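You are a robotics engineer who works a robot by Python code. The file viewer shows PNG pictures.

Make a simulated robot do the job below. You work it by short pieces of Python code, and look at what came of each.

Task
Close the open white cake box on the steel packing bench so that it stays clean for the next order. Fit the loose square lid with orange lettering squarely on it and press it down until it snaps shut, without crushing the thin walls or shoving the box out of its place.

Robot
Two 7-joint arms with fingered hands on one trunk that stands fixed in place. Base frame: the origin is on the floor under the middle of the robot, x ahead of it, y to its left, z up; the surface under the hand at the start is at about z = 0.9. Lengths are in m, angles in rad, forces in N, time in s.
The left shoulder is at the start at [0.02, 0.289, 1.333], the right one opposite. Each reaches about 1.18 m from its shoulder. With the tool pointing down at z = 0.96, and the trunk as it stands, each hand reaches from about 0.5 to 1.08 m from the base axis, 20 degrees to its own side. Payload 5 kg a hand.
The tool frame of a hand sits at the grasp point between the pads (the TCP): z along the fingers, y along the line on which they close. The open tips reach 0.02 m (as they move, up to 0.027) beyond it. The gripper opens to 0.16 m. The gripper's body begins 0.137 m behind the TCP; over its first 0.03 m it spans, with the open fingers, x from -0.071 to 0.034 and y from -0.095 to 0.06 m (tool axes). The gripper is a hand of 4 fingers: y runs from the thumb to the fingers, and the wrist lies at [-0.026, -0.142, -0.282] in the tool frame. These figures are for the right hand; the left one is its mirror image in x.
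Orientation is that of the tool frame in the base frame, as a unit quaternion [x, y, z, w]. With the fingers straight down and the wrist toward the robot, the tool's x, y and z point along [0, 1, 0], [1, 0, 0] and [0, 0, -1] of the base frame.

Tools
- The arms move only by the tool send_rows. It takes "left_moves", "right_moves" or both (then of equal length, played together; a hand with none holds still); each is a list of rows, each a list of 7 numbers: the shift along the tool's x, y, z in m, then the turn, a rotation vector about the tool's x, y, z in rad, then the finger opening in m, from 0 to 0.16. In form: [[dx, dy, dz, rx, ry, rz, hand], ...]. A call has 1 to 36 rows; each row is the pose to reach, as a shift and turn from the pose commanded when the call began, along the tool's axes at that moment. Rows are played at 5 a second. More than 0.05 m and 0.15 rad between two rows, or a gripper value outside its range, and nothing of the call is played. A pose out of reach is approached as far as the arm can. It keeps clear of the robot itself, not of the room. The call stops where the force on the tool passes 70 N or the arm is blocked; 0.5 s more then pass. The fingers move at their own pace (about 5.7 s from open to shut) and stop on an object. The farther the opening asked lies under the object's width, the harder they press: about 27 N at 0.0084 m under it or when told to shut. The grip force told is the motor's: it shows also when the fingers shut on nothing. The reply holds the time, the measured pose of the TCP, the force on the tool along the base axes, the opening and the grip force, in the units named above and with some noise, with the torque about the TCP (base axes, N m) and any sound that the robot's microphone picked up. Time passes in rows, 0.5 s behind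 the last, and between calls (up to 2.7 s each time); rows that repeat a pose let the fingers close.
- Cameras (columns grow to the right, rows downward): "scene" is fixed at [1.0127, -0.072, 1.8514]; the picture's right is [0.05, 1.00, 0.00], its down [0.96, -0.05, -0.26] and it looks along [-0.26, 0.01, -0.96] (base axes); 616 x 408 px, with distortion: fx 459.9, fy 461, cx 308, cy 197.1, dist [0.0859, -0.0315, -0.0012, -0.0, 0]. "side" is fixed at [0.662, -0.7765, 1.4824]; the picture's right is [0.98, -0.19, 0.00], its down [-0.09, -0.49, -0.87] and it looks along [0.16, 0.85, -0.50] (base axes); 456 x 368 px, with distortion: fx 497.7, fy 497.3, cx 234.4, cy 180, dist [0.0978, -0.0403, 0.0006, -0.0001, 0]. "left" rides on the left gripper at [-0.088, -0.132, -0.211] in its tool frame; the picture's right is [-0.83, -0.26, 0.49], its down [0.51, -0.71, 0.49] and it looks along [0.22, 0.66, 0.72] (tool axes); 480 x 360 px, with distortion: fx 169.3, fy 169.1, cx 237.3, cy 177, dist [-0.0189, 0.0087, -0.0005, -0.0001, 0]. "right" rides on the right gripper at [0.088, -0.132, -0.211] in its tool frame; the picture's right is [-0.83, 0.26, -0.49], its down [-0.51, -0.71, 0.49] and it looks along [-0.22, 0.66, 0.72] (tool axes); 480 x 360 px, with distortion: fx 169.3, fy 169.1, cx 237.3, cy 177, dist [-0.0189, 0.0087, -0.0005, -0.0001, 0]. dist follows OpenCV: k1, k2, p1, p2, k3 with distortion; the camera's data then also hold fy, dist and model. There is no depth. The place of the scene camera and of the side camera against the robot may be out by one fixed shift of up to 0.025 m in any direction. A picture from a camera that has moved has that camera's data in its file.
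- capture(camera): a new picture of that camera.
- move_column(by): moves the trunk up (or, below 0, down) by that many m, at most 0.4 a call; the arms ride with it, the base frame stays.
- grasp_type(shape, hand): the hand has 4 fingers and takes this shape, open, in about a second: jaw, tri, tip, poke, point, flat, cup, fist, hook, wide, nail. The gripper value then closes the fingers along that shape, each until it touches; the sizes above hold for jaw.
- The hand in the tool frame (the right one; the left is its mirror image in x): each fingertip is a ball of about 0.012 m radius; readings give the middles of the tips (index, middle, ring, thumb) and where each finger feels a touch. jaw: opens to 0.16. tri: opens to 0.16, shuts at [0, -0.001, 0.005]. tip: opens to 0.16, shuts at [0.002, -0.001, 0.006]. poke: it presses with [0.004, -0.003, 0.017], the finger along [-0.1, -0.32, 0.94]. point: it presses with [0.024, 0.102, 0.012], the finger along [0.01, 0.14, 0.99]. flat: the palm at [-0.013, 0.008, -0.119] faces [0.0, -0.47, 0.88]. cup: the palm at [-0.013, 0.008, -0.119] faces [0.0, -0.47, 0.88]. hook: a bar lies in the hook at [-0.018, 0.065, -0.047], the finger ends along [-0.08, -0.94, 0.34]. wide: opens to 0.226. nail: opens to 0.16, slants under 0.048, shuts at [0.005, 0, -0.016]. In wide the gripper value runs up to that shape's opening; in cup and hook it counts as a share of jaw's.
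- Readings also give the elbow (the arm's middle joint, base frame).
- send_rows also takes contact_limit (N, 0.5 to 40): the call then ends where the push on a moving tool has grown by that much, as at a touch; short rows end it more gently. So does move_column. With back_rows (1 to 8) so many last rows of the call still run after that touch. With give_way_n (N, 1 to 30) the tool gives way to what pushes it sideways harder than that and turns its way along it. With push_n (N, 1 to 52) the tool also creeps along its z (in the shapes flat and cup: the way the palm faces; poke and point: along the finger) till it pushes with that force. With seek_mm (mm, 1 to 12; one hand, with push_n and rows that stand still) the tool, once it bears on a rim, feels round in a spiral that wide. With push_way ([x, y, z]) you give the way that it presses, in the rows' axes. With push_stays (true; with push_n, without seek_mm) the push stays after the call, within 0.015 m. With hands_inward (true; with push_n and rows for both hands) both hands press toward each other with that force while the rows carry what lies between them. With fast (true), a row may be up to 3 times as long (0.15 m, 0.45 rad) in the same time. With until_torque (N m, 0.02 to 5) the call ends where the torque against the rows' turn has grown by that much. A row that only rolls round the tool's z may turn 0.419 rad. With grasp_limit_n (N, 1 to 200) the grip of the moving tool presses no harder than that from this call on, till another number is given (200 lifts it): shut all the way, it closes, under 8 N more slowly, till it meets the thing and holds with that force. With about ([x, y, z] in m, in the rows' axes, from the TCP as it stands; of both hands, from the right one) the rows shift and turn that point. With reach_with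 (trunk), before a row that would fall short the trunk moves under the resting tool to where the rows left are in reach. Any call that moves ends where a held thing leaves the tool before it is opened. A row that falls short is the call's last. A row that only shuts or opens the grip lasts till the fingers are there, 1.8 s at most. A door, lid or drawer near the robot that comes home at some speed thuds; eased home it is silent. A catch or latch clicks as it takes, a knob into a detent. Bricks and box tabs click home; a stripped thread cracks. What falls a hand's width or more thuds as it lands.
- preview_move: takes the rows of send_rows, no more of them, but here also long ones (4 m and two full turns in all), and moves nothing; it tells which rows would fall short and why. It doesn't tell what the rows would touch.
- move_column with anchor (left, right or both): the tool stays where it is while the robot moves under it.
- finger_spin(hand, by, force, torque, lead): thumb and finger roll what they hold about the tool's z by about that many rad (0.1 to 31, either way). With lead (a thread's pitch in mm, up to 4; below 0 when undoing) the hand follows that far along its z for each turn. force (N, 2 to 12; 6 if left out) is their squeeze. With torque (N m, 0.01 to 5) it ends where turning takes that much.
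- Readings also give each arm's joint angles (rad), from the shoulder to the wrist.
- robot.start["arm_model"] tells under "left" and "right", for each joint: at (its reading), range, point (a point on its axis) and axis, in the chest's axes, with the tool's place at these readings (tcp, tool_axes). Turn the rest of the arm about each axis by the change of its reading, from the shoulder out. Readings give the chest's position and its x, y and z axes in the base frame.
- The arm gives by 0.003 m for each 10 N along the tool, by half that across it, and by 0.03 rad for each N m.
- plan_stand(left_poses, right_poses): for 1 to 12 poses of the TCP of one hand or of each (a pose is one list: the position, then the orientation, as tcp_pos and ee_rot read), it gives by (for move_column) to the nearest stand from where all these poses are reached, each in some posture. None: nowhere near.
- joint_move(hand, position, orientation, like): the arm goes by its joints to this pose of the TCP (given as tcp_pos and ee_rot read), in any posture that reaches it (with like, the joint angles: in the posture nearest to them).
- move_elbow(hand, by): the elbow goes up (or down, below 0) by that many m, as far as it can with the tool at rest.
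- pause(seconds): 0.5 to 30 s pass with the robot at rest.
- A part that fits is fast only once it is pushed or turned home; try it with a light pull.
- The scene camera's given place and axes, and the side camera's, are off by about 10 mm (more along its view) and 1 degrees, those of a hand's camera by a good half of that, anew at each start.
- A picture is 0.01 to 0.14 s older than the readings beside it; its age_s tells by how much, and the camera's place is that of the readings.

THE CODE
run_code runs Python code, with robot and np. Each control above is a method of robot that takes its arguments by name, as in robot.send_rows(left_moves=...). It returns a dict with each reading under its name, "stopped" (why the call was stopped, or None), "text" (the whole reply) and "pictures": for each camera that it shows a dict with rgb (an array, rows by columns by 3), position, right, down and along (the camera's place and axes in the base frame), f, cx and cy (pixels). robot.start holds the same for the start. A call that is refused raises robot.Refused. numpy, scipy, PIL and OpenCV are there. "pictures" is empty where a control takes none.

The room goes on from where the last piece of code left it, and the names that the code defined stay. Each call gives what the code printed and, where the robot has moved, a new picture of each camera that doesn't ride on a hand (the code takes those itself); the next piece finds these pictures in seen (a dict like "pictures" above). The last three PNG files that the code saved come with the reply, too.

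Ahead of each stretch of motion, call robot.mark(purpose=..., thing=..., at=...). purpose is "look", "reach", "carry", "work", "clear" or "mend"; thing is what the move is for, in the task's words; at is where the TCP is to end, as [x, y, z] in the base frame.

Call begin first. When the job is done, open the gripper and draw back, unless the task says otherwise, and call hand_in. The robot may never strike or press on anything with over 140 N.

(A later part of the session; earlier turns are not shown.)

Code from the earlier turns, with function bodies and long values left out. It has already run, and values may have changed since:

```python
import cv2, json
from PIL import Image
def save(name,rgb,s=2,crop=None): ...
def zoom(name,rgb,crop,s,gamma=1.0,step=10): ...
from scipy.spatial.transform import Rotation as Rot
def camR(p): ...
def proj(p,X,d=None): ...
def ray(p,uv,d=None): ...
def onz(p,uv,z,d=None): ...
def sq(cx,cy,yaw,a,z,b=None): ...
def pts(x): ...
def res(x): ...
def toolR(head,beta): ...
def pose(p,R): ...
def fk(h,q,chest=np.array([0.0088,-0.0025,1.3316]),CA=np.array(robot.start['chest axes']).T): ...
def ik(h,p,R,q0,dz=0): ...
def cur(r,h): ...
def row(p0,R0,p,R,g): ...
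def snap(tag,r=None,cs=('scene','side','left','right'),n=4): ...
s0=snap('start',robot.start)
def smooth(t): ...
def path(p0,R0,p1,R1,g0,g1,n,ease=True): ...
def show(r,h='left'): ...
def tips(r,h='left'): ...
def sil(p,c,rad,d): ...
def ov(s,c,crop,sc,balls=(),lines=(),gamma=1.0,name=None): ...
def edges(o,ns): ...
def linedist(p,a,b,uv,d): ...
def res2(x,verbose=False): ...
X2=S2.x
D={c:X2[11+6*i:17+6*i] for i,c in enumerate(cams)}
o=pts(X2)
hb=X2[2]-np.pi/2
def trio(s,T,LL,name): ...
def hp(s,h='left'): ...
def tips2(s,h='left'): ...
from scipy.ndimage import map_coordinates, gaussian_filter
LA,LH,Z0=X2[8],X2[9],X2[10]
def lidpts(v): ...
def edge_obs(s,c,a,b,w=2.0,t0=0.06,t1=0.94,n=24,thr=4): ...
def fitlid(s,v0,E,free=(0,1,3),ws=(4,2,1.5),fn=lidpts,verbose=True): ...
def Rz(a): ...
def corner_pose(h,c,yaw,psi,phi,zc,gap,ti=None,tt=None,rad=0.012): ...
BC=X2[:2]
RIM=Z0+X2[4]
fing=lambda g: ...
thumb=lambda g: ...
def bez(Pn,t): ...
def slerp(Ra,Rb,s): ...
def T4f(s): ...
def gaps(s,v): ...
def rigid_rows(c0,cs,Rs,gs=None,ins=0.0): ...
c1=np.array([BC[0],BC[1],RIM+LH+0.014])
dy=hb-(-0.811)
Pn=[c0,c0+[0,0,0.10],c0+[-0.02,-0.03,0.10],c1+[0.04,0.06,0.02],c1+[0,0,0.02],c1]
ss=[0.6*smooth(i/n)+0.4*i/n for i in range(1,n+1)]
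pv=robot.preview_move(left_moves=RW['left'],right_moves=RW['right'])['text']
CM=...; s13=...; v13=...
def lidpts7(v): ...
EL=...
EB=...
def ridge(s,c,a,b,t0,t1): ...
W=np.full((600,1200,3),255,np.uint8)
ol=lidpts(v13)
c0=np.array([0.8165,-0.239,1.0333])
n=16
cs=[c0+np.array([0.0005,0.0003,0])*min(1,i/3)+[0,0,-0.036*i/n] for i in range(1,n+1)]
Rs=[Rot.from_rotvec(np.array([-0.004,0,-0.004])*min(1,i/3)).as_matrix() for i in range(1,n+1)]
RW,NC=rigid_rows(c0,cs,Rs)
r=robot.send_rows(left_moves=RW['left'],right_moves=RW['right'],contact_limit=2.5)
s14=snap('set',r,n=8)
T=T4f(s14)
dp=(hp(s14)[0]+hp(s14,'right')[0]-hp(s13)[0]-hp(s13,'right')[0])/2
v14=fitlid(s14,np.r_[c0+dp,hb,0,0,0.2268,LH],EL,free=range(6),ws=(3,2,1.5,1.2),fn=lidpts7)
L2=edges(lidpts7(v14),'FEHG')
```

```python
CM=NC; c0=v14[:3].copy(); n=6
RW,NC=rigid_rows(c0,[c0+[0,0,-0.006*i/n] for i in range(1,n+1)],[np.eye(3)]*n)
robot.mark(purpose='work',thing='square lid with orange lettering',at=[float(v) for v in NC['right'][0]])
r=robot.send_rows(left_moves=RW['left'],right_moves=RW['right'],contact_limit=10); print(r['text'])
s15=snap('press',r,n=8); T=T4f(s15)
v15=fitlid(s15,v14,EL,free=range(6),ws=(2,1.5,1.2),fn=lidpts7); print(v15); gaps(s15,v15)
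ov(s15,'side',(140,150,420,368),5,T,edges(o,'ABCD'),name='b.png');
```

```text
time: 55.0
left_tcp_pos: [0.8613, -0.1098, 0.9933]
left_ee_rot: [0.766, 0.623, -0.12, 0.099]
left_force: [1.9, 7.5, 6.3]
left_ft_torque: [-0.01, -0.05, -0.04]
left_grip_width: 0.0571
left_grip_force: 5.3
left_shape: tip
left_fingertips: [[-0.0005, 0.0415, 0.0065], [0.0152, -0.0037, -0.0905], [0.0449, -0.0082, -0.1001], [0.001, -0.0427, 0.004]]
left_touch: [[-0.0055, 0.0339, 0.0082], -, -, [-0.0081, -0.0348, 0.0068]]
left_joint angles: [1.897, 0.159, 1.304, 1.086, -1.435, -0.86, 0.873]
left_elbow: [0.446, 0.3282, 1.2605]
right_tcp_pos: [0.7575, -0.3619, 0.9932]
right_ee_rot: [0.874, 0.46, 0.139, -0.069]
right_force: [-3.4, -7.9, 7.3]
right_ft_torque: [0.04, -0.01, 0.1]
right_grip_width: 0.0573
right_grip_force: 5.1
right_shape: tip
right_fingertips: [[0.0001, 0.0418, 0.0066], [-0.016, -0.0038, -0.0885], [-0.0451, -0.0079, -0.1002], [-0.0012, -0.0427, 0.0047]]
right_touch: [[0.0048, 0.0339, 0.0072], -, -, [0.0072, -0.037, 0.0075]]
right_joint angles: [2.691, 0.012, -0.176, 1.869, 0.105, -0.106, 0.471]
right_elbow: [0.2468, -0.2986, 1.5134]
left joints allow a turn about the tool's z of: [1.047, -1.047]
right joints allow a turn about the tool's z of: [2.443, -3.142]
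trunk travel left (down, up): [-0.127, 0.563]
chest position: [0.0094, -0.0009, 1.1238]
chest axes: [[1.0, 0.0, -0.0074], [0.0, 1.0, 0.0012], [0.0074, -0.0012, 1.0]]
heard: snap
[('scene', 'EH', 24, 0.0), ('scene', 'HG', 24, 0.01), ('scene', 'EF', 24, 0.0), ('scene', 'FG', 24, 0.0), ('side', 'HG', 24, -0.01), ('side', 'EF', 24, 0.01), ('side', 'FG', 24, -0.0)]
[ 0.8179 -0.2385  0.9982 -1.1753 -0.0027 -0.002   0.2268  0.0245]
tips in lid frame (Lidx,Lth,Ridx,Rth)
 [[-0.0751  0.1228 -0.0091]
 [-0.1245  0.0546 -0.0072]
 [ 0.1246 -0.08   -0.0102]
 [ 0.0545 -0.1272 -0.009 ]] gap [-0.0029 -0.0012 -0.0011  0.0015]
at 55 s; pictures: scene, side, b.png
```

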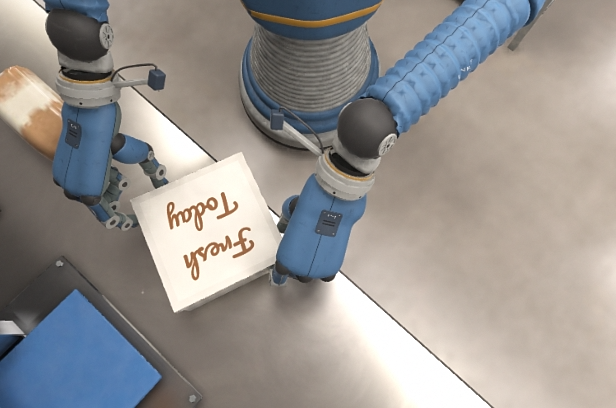

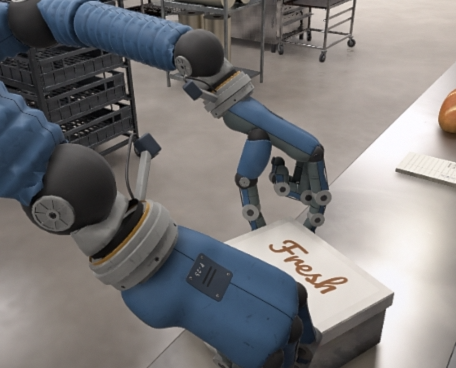

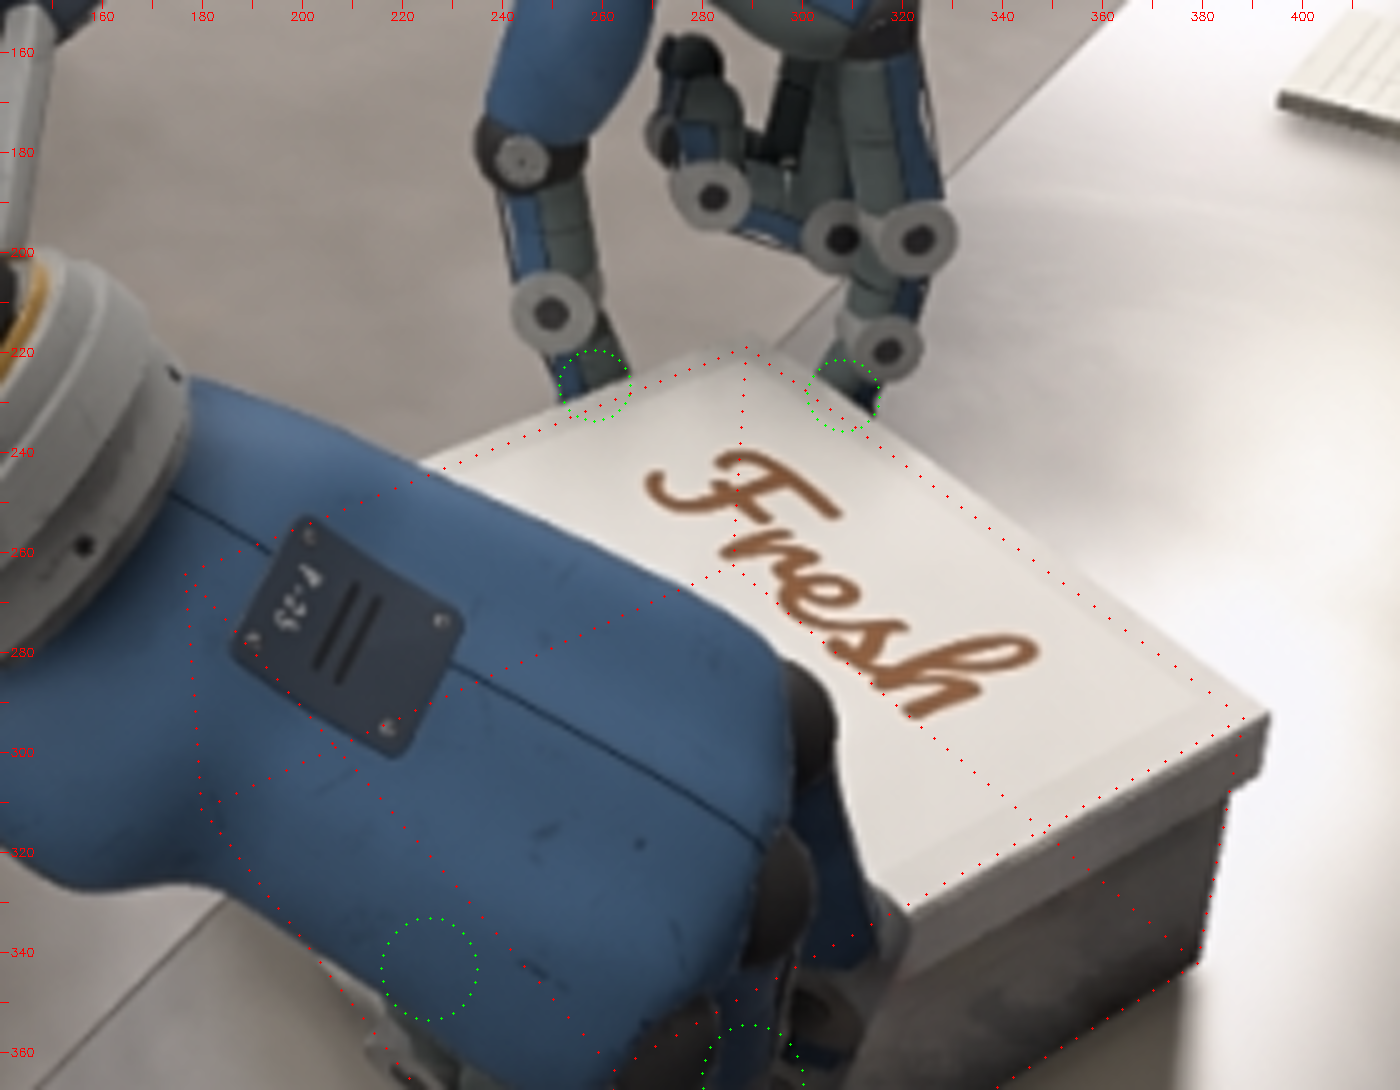

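```python
CM=NC; c0=v15[:3].copy(); n=5
RW,NC=rigid_rows(c0,[c0+[0,0,0.011*smooth(i/n)] for i in range(1,n+1)],[np.eye(3)]*n)
robot.mark(purpose='work',thing='square lid with orange lettering',at=[float(v) for v in NC['right'][0]])
r=robot.send_rows(left_moves=RW['left'],right_moves=RW['right']); print(r['text']); CM=NC
s16=snap('pull',r,n=8); T=T4f(s16)
v16=fitlid(s16,v15+[0,0,0.003,0,0,0,0,0],EL,free=range(6),ws=(2,1.5,1.2),fn=lidpts7); print(v16)
for s in (s15,s16):
    print(fitlid(s,np.r_[BC,RIM,hb,0,0,X2[3],X2[4]],[('side','Hb','Gb',0.65,0.97),('side','G','Gb',0.4,0.9),('scene','Fb','Gb',0.3,0.95)],free=(2,),ws=(3,2,1.5),fn=lidpts7))
Image.fromarray(np.hstack([ov(s,'side',(320,275,410,368),8,[],edges(o,'ABCD'),0.6) for s in (s15,s16)])).save('b.png')
```

```text
time: 56.5
left_tcp_pos: [0.8593, -0.1105, 0.9974]
left_ee_rot: [0.766, 0.624, -0.121, 0.096]
left_force: [2.8, 7.3, -0.4]
left_ft_torque: [0.04, -0.04, -0.05]
left_grip_width: 0.0569
left_grip_force: 5.2
left_shape: tip
left_fingertips: [[-0.0005, 0.0415, 0.0065], [0.0152, -0.0037, -0.0905], [0.0449, -0.0082, -0.1001], [0.001, -0.0427, 0.004]]
left_touch: [[-0.0051, 0.0336, 0.008], -, -, [-0.0071, -0.0348, 0.0074]]
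left_joint angles: [1.908, 0.159, 1.302, 1.086, -1.426, -0.869, 0.871]
left_elbow: [0.4453, 0.3245, 1.2604]
right_tcp_pos: [0.755, -0.3617, 0.9993]
right_ee_rot: [0.875, 0.458, 0.137, -0.07]
right_force: [-2.1, -6.9, -0.5]
right_ft_torque: [-0.02, 0.03, 0.05]
right_grip_width: 0.0569
right_grip_force: 4.8
right_shape: tip
right_fingertips: [[0.0001, 0.0418, 0.0066], [-0.016, -0.0038, -0.0885], [-0.0451, -0.0079, -0.1002], [-0.0012, -0.0427, 0.0047]]
right_touch: [[0.0045, 0.0334, 0.0084], -, -, [0.0074, -0.0373, 0.0083]]
right_joint angles: [2.704, 0.007, -0.178, 1.868, 0.105, -0.126, 0.471]
right_elbow: [0.2396, -0.2993, 1.5131]
left joints allow a turn about the tool's z of: [1.047, -1.047]
right joints allow a turn about the tool's z of: [2.443, -3.142]
trunk travel left (down, up): [-0.127, 0.563]
chest position: [0.0108, -0.0009, 1.1233]
chest axes: [[1.0, 0.0, -0.0087], [0.0, 1.0, 0.0016], [0.0087, -0.0016, 1.0]]
[('scene', 'EH', 24, 0.01), ('scene', 'HG', 24, -0.0), ('scene', 'EF', 24, -0.15), ('scene', 'FG', 24, 0.01), ('side', 'HG', 24, 0.01), ('side', 'EF', 24, 0.09), ('side', 'FG', 24, -0.05)]
[ 0.8174 -0.2384  1.0028 -1.1748 -0.0037  0.0056  0.2268  0.0245]
[('side', 'HbGb', 22, -0.0), ('side', 'GGb', 24, 0.35), ('scene', 'FbGb', 24, 0.6)]
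[ 0.817  -0.2386  0.9941 -1.1752  0.      0.      0.2178  0.096 ]
[('side', 'HbGb', 23, -0.01), ('side', 'GGb', 24, -0.2), ('scene', 'FbGb', 24, 0.1)]
[ 0.817  -0.2386  0.9979 -1.1752  0.      0.      0.2178  0.096 ]
at 57 s; pictures: scene, side, b.png
```

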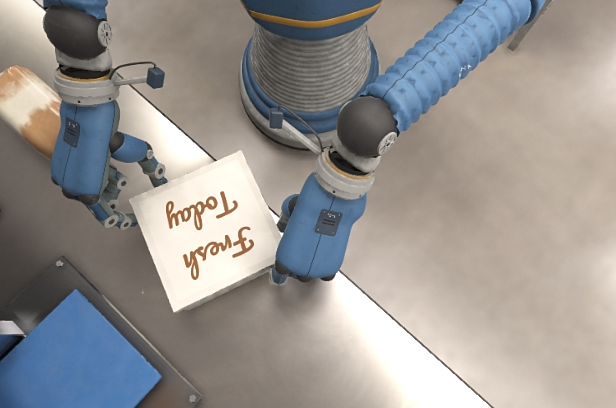

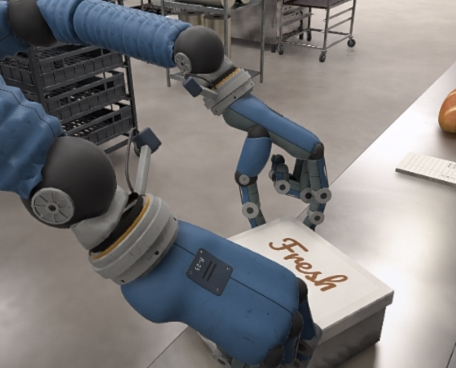

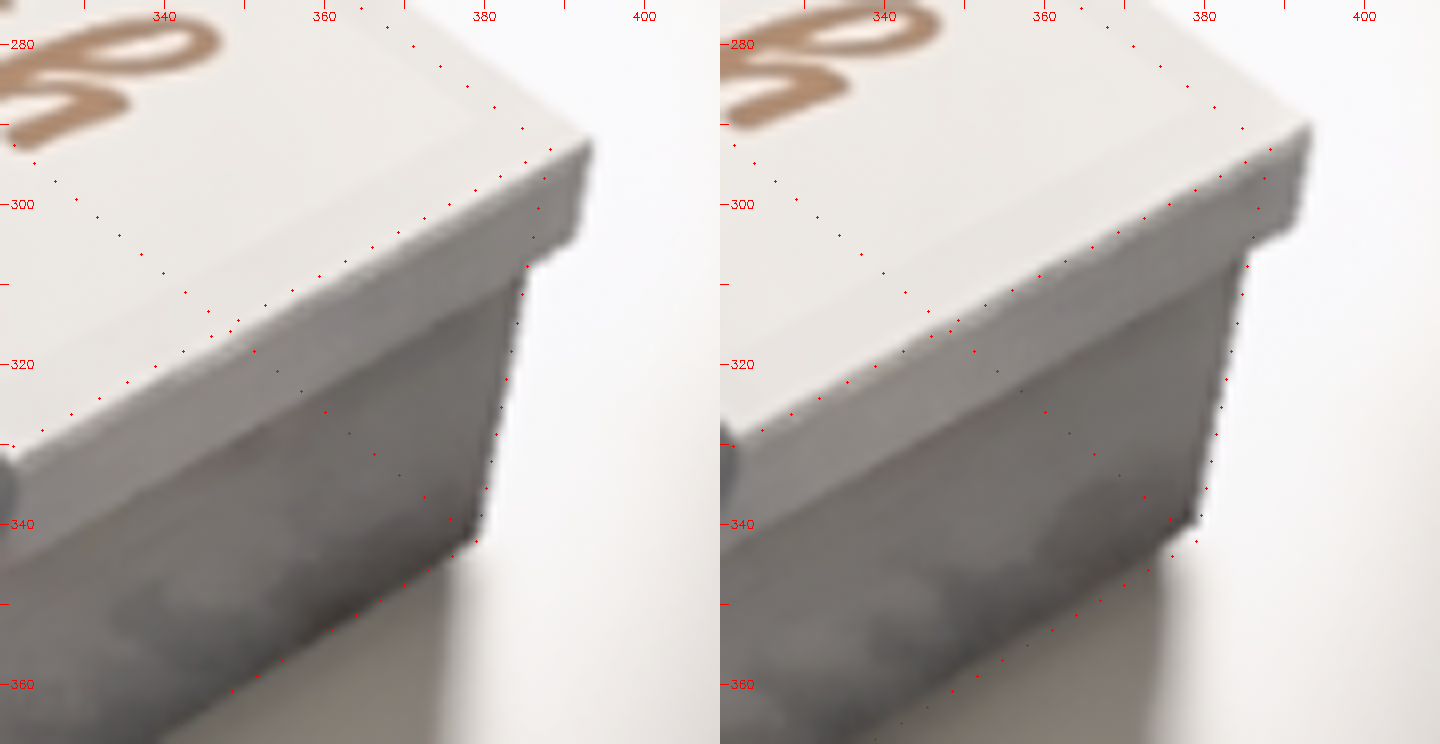

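```python
RW={};END={}
for h in CM:
    p0,R0=CM[h]; u=np.r_[(p0-v16[:3])[:2],0]; u/=np.linalg.norm(u)
    pd=p0+[0,0,-0.0055]
    rows=[row(p0,R0,p0+(pd-p0)*s,R0,0.0) for s in (0.35,0.7,0.92,1)]
    rows+=[row(p0,R0,pd+u*d,R0,g) for d,g in [(0.001,0.066),(0.003,0.072),(0.005,0.078),(0.009,0.084)]]
    pa=pd+u*0.009; pe=pd+(np.array([-0.02,0.14,0.12]) if h=='left' else np.array([-0.01,-0.10,0.12])); END[h]=pe
    for i in range(1,15):
        s=1-(1-i/14)**1.5
        rows.append(row(p0,R0,bez([pa,pa+u*0.02+[0,0,0.005],pa+u*0.04+[0,0,0.08],pe],s),R0,0.084+(0.155-0.084)*i/14))
    RW[h]=rows
pv=robot.preview_move(left_moves=RW['left'],right_moves=RW['right'])['text']; print(pv)
if pv.startswith('every'):
    robot.mark(purpose='clear',thing='square lid with orange lettering',at=[float(v) for v in END['right']])
    r=robot.send_rows(left_moves=RW['left'],right_moves=RW['right']); print(r['text'])
    s17=snap('end',r,n=8)
    v17=fitlid(s17,v15,[('scene','E','H'),('scene','H','G'),('scene','E','F',0.05,0.45),('scene','F','G'),('left','H','G'),('left','F','G'),('right','H','G'),('right','F','G')],free=range(6),ws=(2,1.5,1.2),fn=lidpts7); print(v17)
    ov(s17,'scene',(100,110,330,340),4,[],edges(o,'ABCD'),name='a.png')
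    Image.fromarray(cv2.resize(np.hstack([s17['left']['rgb'],s17['right']['rgb']]),None,fx=1.7,fy=1.7,interpolation=cv2.INTER_CUBIC)).save('c.png')
```

```text
every row is in reach
left fingertips at the last pose, as now bent (base frame): [[0.879, 0.017, 1.107], [0.843, 0.071, 1.194], [0.846, 0.102, 1.194], [0.797, 0.036, 1.109]]
right fingertips at the last pose, as now bent (base frame): [[0.783, -0.48, 1.109], [0.72, -0.49, 1.195], [0.699, -0.513, 1.196], [0.713, -0.433, 1.11]]
time: 62.3
left_tcp_pos: [0.8386, 0.0282, 1.1136]
left_ee_rot: [0.766, 0.623, -0.123, 0.099]
left_force: [0.2, 0.3, -1.2]
left_ft_torque: [0.01, 0.02, -0.01]
left_grip_width: 0.1501
left_grip_force: 0.0
left_shape: tip
left_fingertips: [[-0.0011, 0.0833, 0.0069], [0.0153, -0.0053, -0.0738], [0.0454, -0.0113, -0.0869], [0.0005, -0.0906, 0.0033]]
left_joint angles: [2.032, 0.408, 1.379, 1.211, -1.328, -1.016, 0.721]
left_elbow: [0.4045, 0.4385, 1.3048]
right_tcp_pos: [0.7479, -0.4607, 1.1155]
right_ee_rot: [0.875, 0.459, 0.139, -0.07]
right_force: [0.2, 0.1, -0.1]
right_ft_torque: [-0.01, 0.04, 0.0]
right_grip_width: 0.1469
right_grip_force: 0.0
right_shape: tip
right_fingertips: [[-0.0002, 0.0822, 0.0075], [-0.016, -0.0062, -0.0736], [-0.0459, -0.011, -0.0869], [-0.0005, -0.0908, 0.0033]]
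right_joint angles: [2.836, 0.143, -0.269, 1.703, 0.035, -0.389, 0.365]
right_elbow: [0.1864, -0.3608, 1.535]
left joints allow a turn about the tool's z of: [1.047, -1.222]
right joints allow a turn about the tool's z of: [1.92, -2.443]
trunk travel left (down, up): [-0.127, 0.563]
chest position: [0.0089, -0.0013, 1.1224]
chest axes: [[1.0, 0.0, -0.0082], [0.0, 1.0, 0.0012], [0.0082, -0.0012, 1.0]]
[('scene', 'EH', 23, 0.01), ('scene', 'HG', 24, 0.1), ('scene', 'EF', 24, 0.1), ('scene', 'FG', 24, 0.1), ('left', 'HG', 23, 0.0), ('left', 'FG', 24, -0.2), ('right', 'HG', 24, -0.65), ('right', 'FG', 24, 0.09)]
[ 0.8171 -0.2391  1.0003 -1.1752  0.0095 -0.0031  0.2268  0.0245]
at 64 s; pictures: scene, side, a.png, c.png
```

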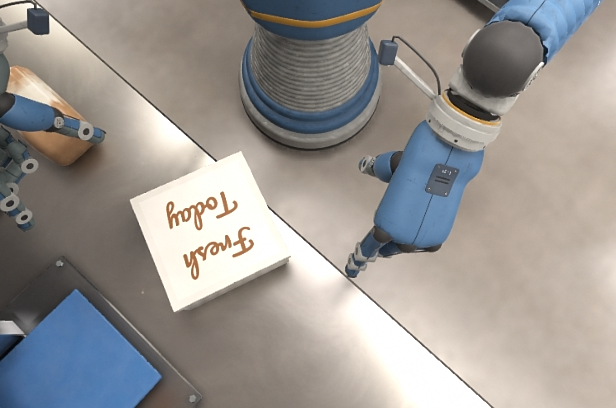

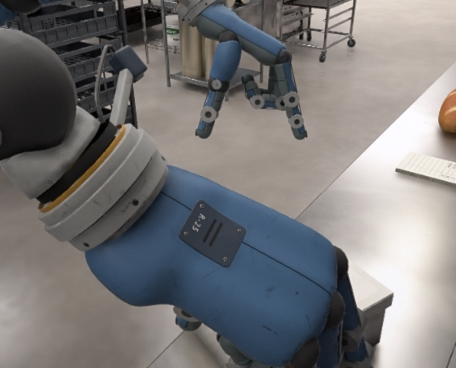

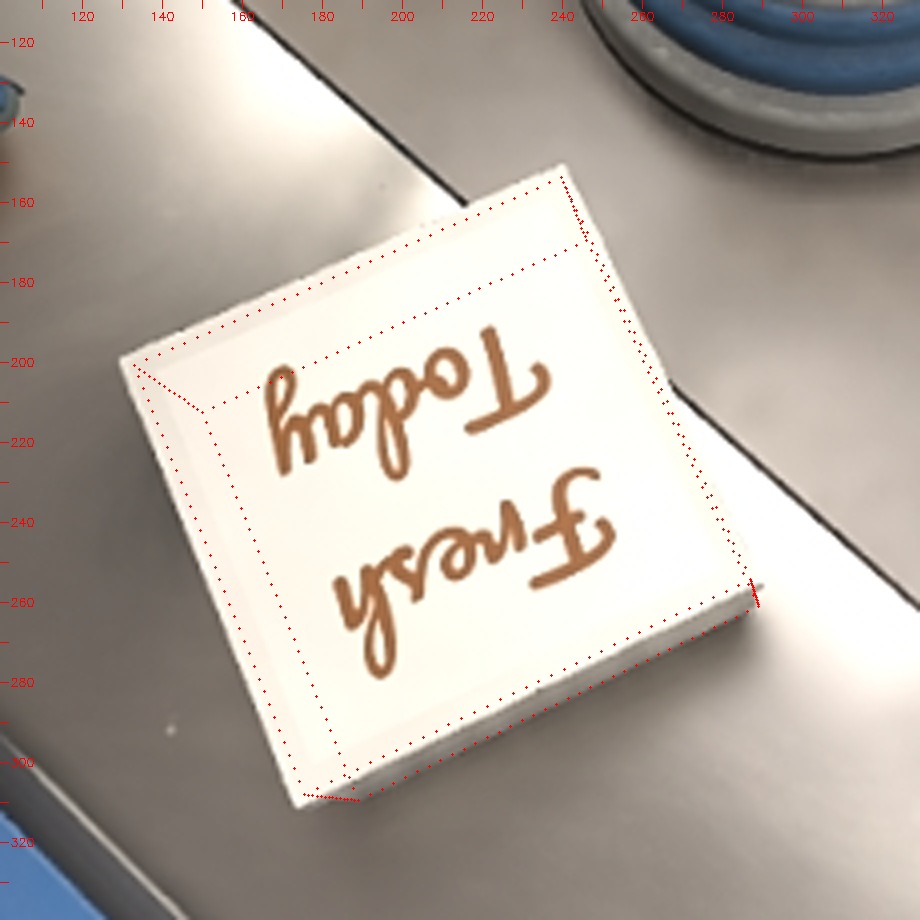

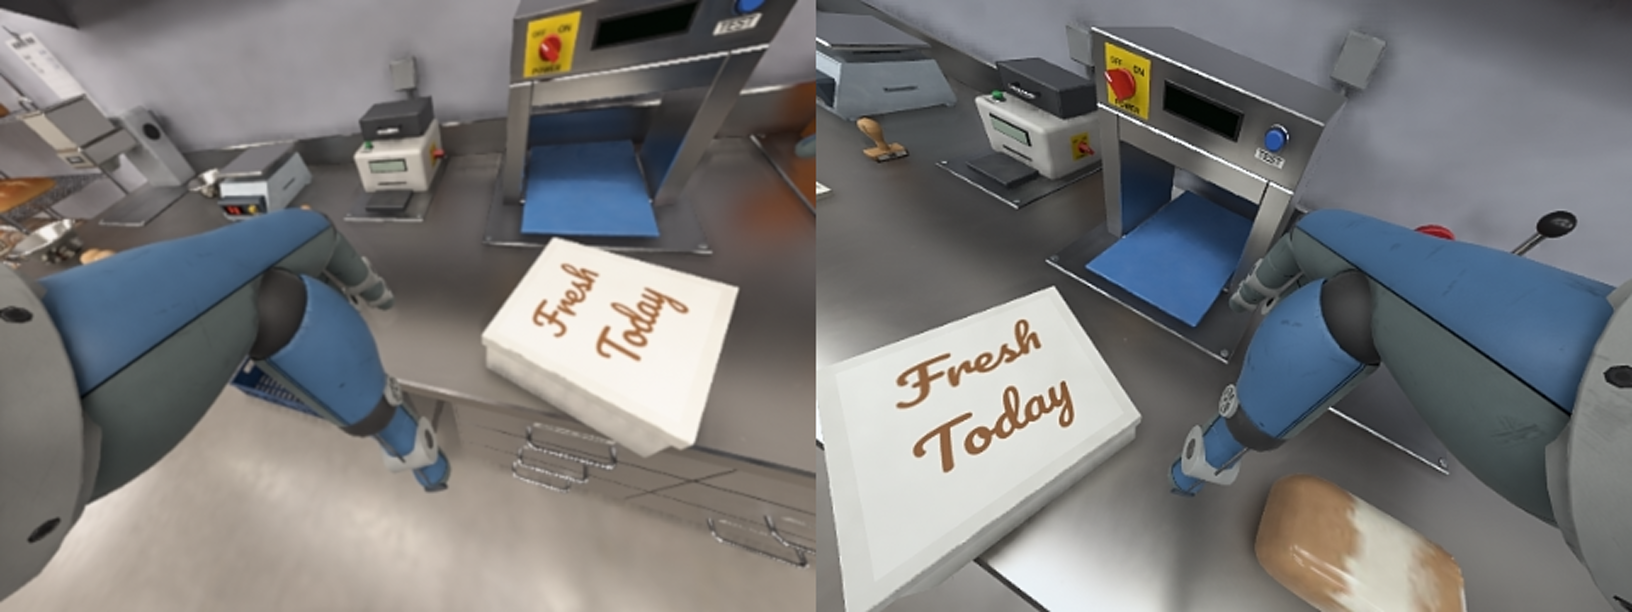

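```python
EF=[('scene','E','H',0.05,0.25),('scene','H','G',0.3,0.95),('scene','E','F',0.05,0.45),('scene','F','G',0.25,0.95),('side','H','G',0.82,0.97)]
for s in (s14,s15,s17):
    print(s['tag'],fitlid(s,np.r_[v15[:4],0,0,v15[6:]],EF,free=(0,1,2,3),ws=(2,1.5,1.2),fn=lidpts7,verbose=False))
Image.fromarray(np.hstack([ov(s,'side',(355,280,405,355),10,[],edges(o,'ABCD'),0.6) for s in (s14,s15,s17)])).save('b.png')
```

```text
set [ 0.818  -0.2385  0.9997 -1.1769  0.      0.      0.2268  0.0245]
press [ 0.8181 -0.2384  0.9986 -1.1753  0.      0.      0.2268  0.0245]
end [ 0.8168 -0.2391  0.9987 -1.1749  0.      0.      0.2268  0.0245]
at 64 s; pictures: b.png
```

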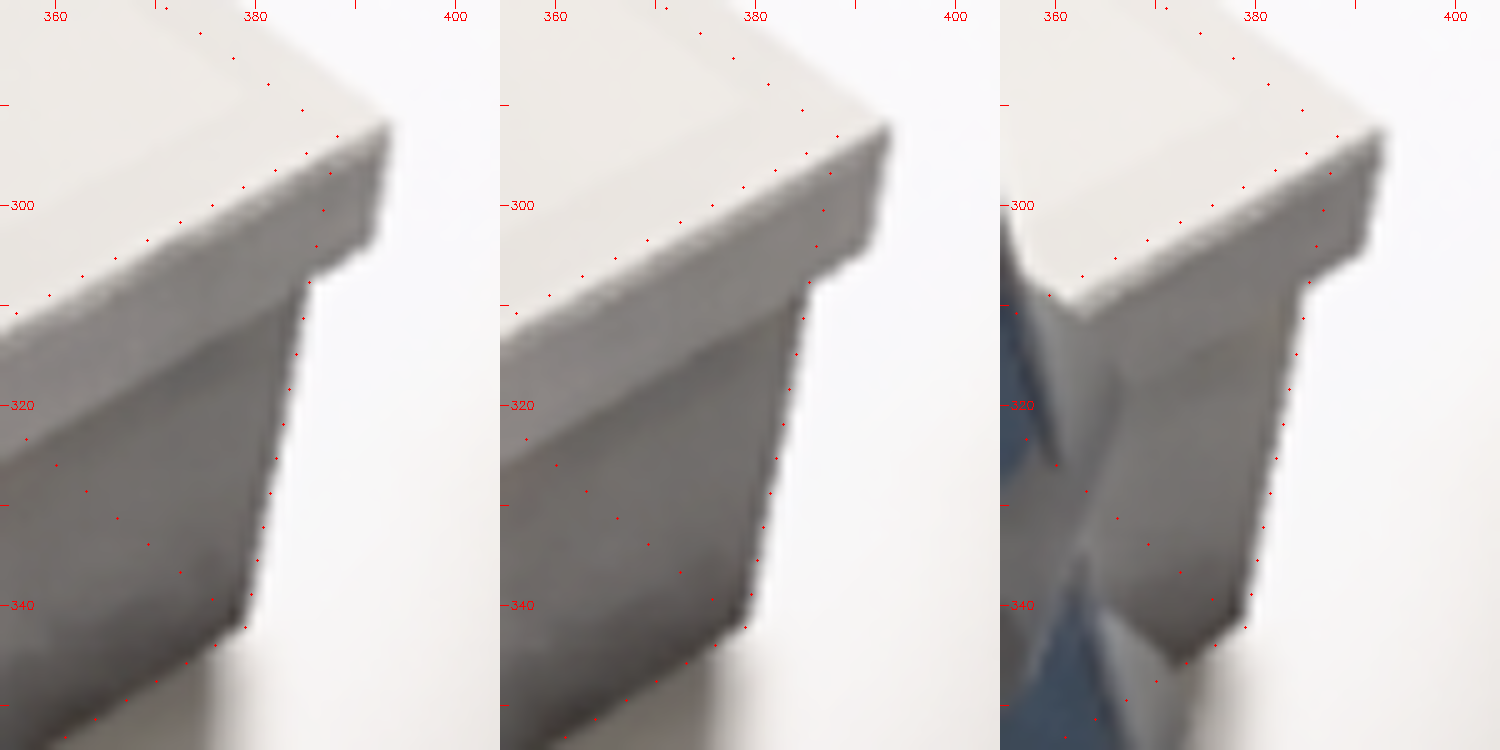

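Request:
hand_in()

```text
Handed in.
```

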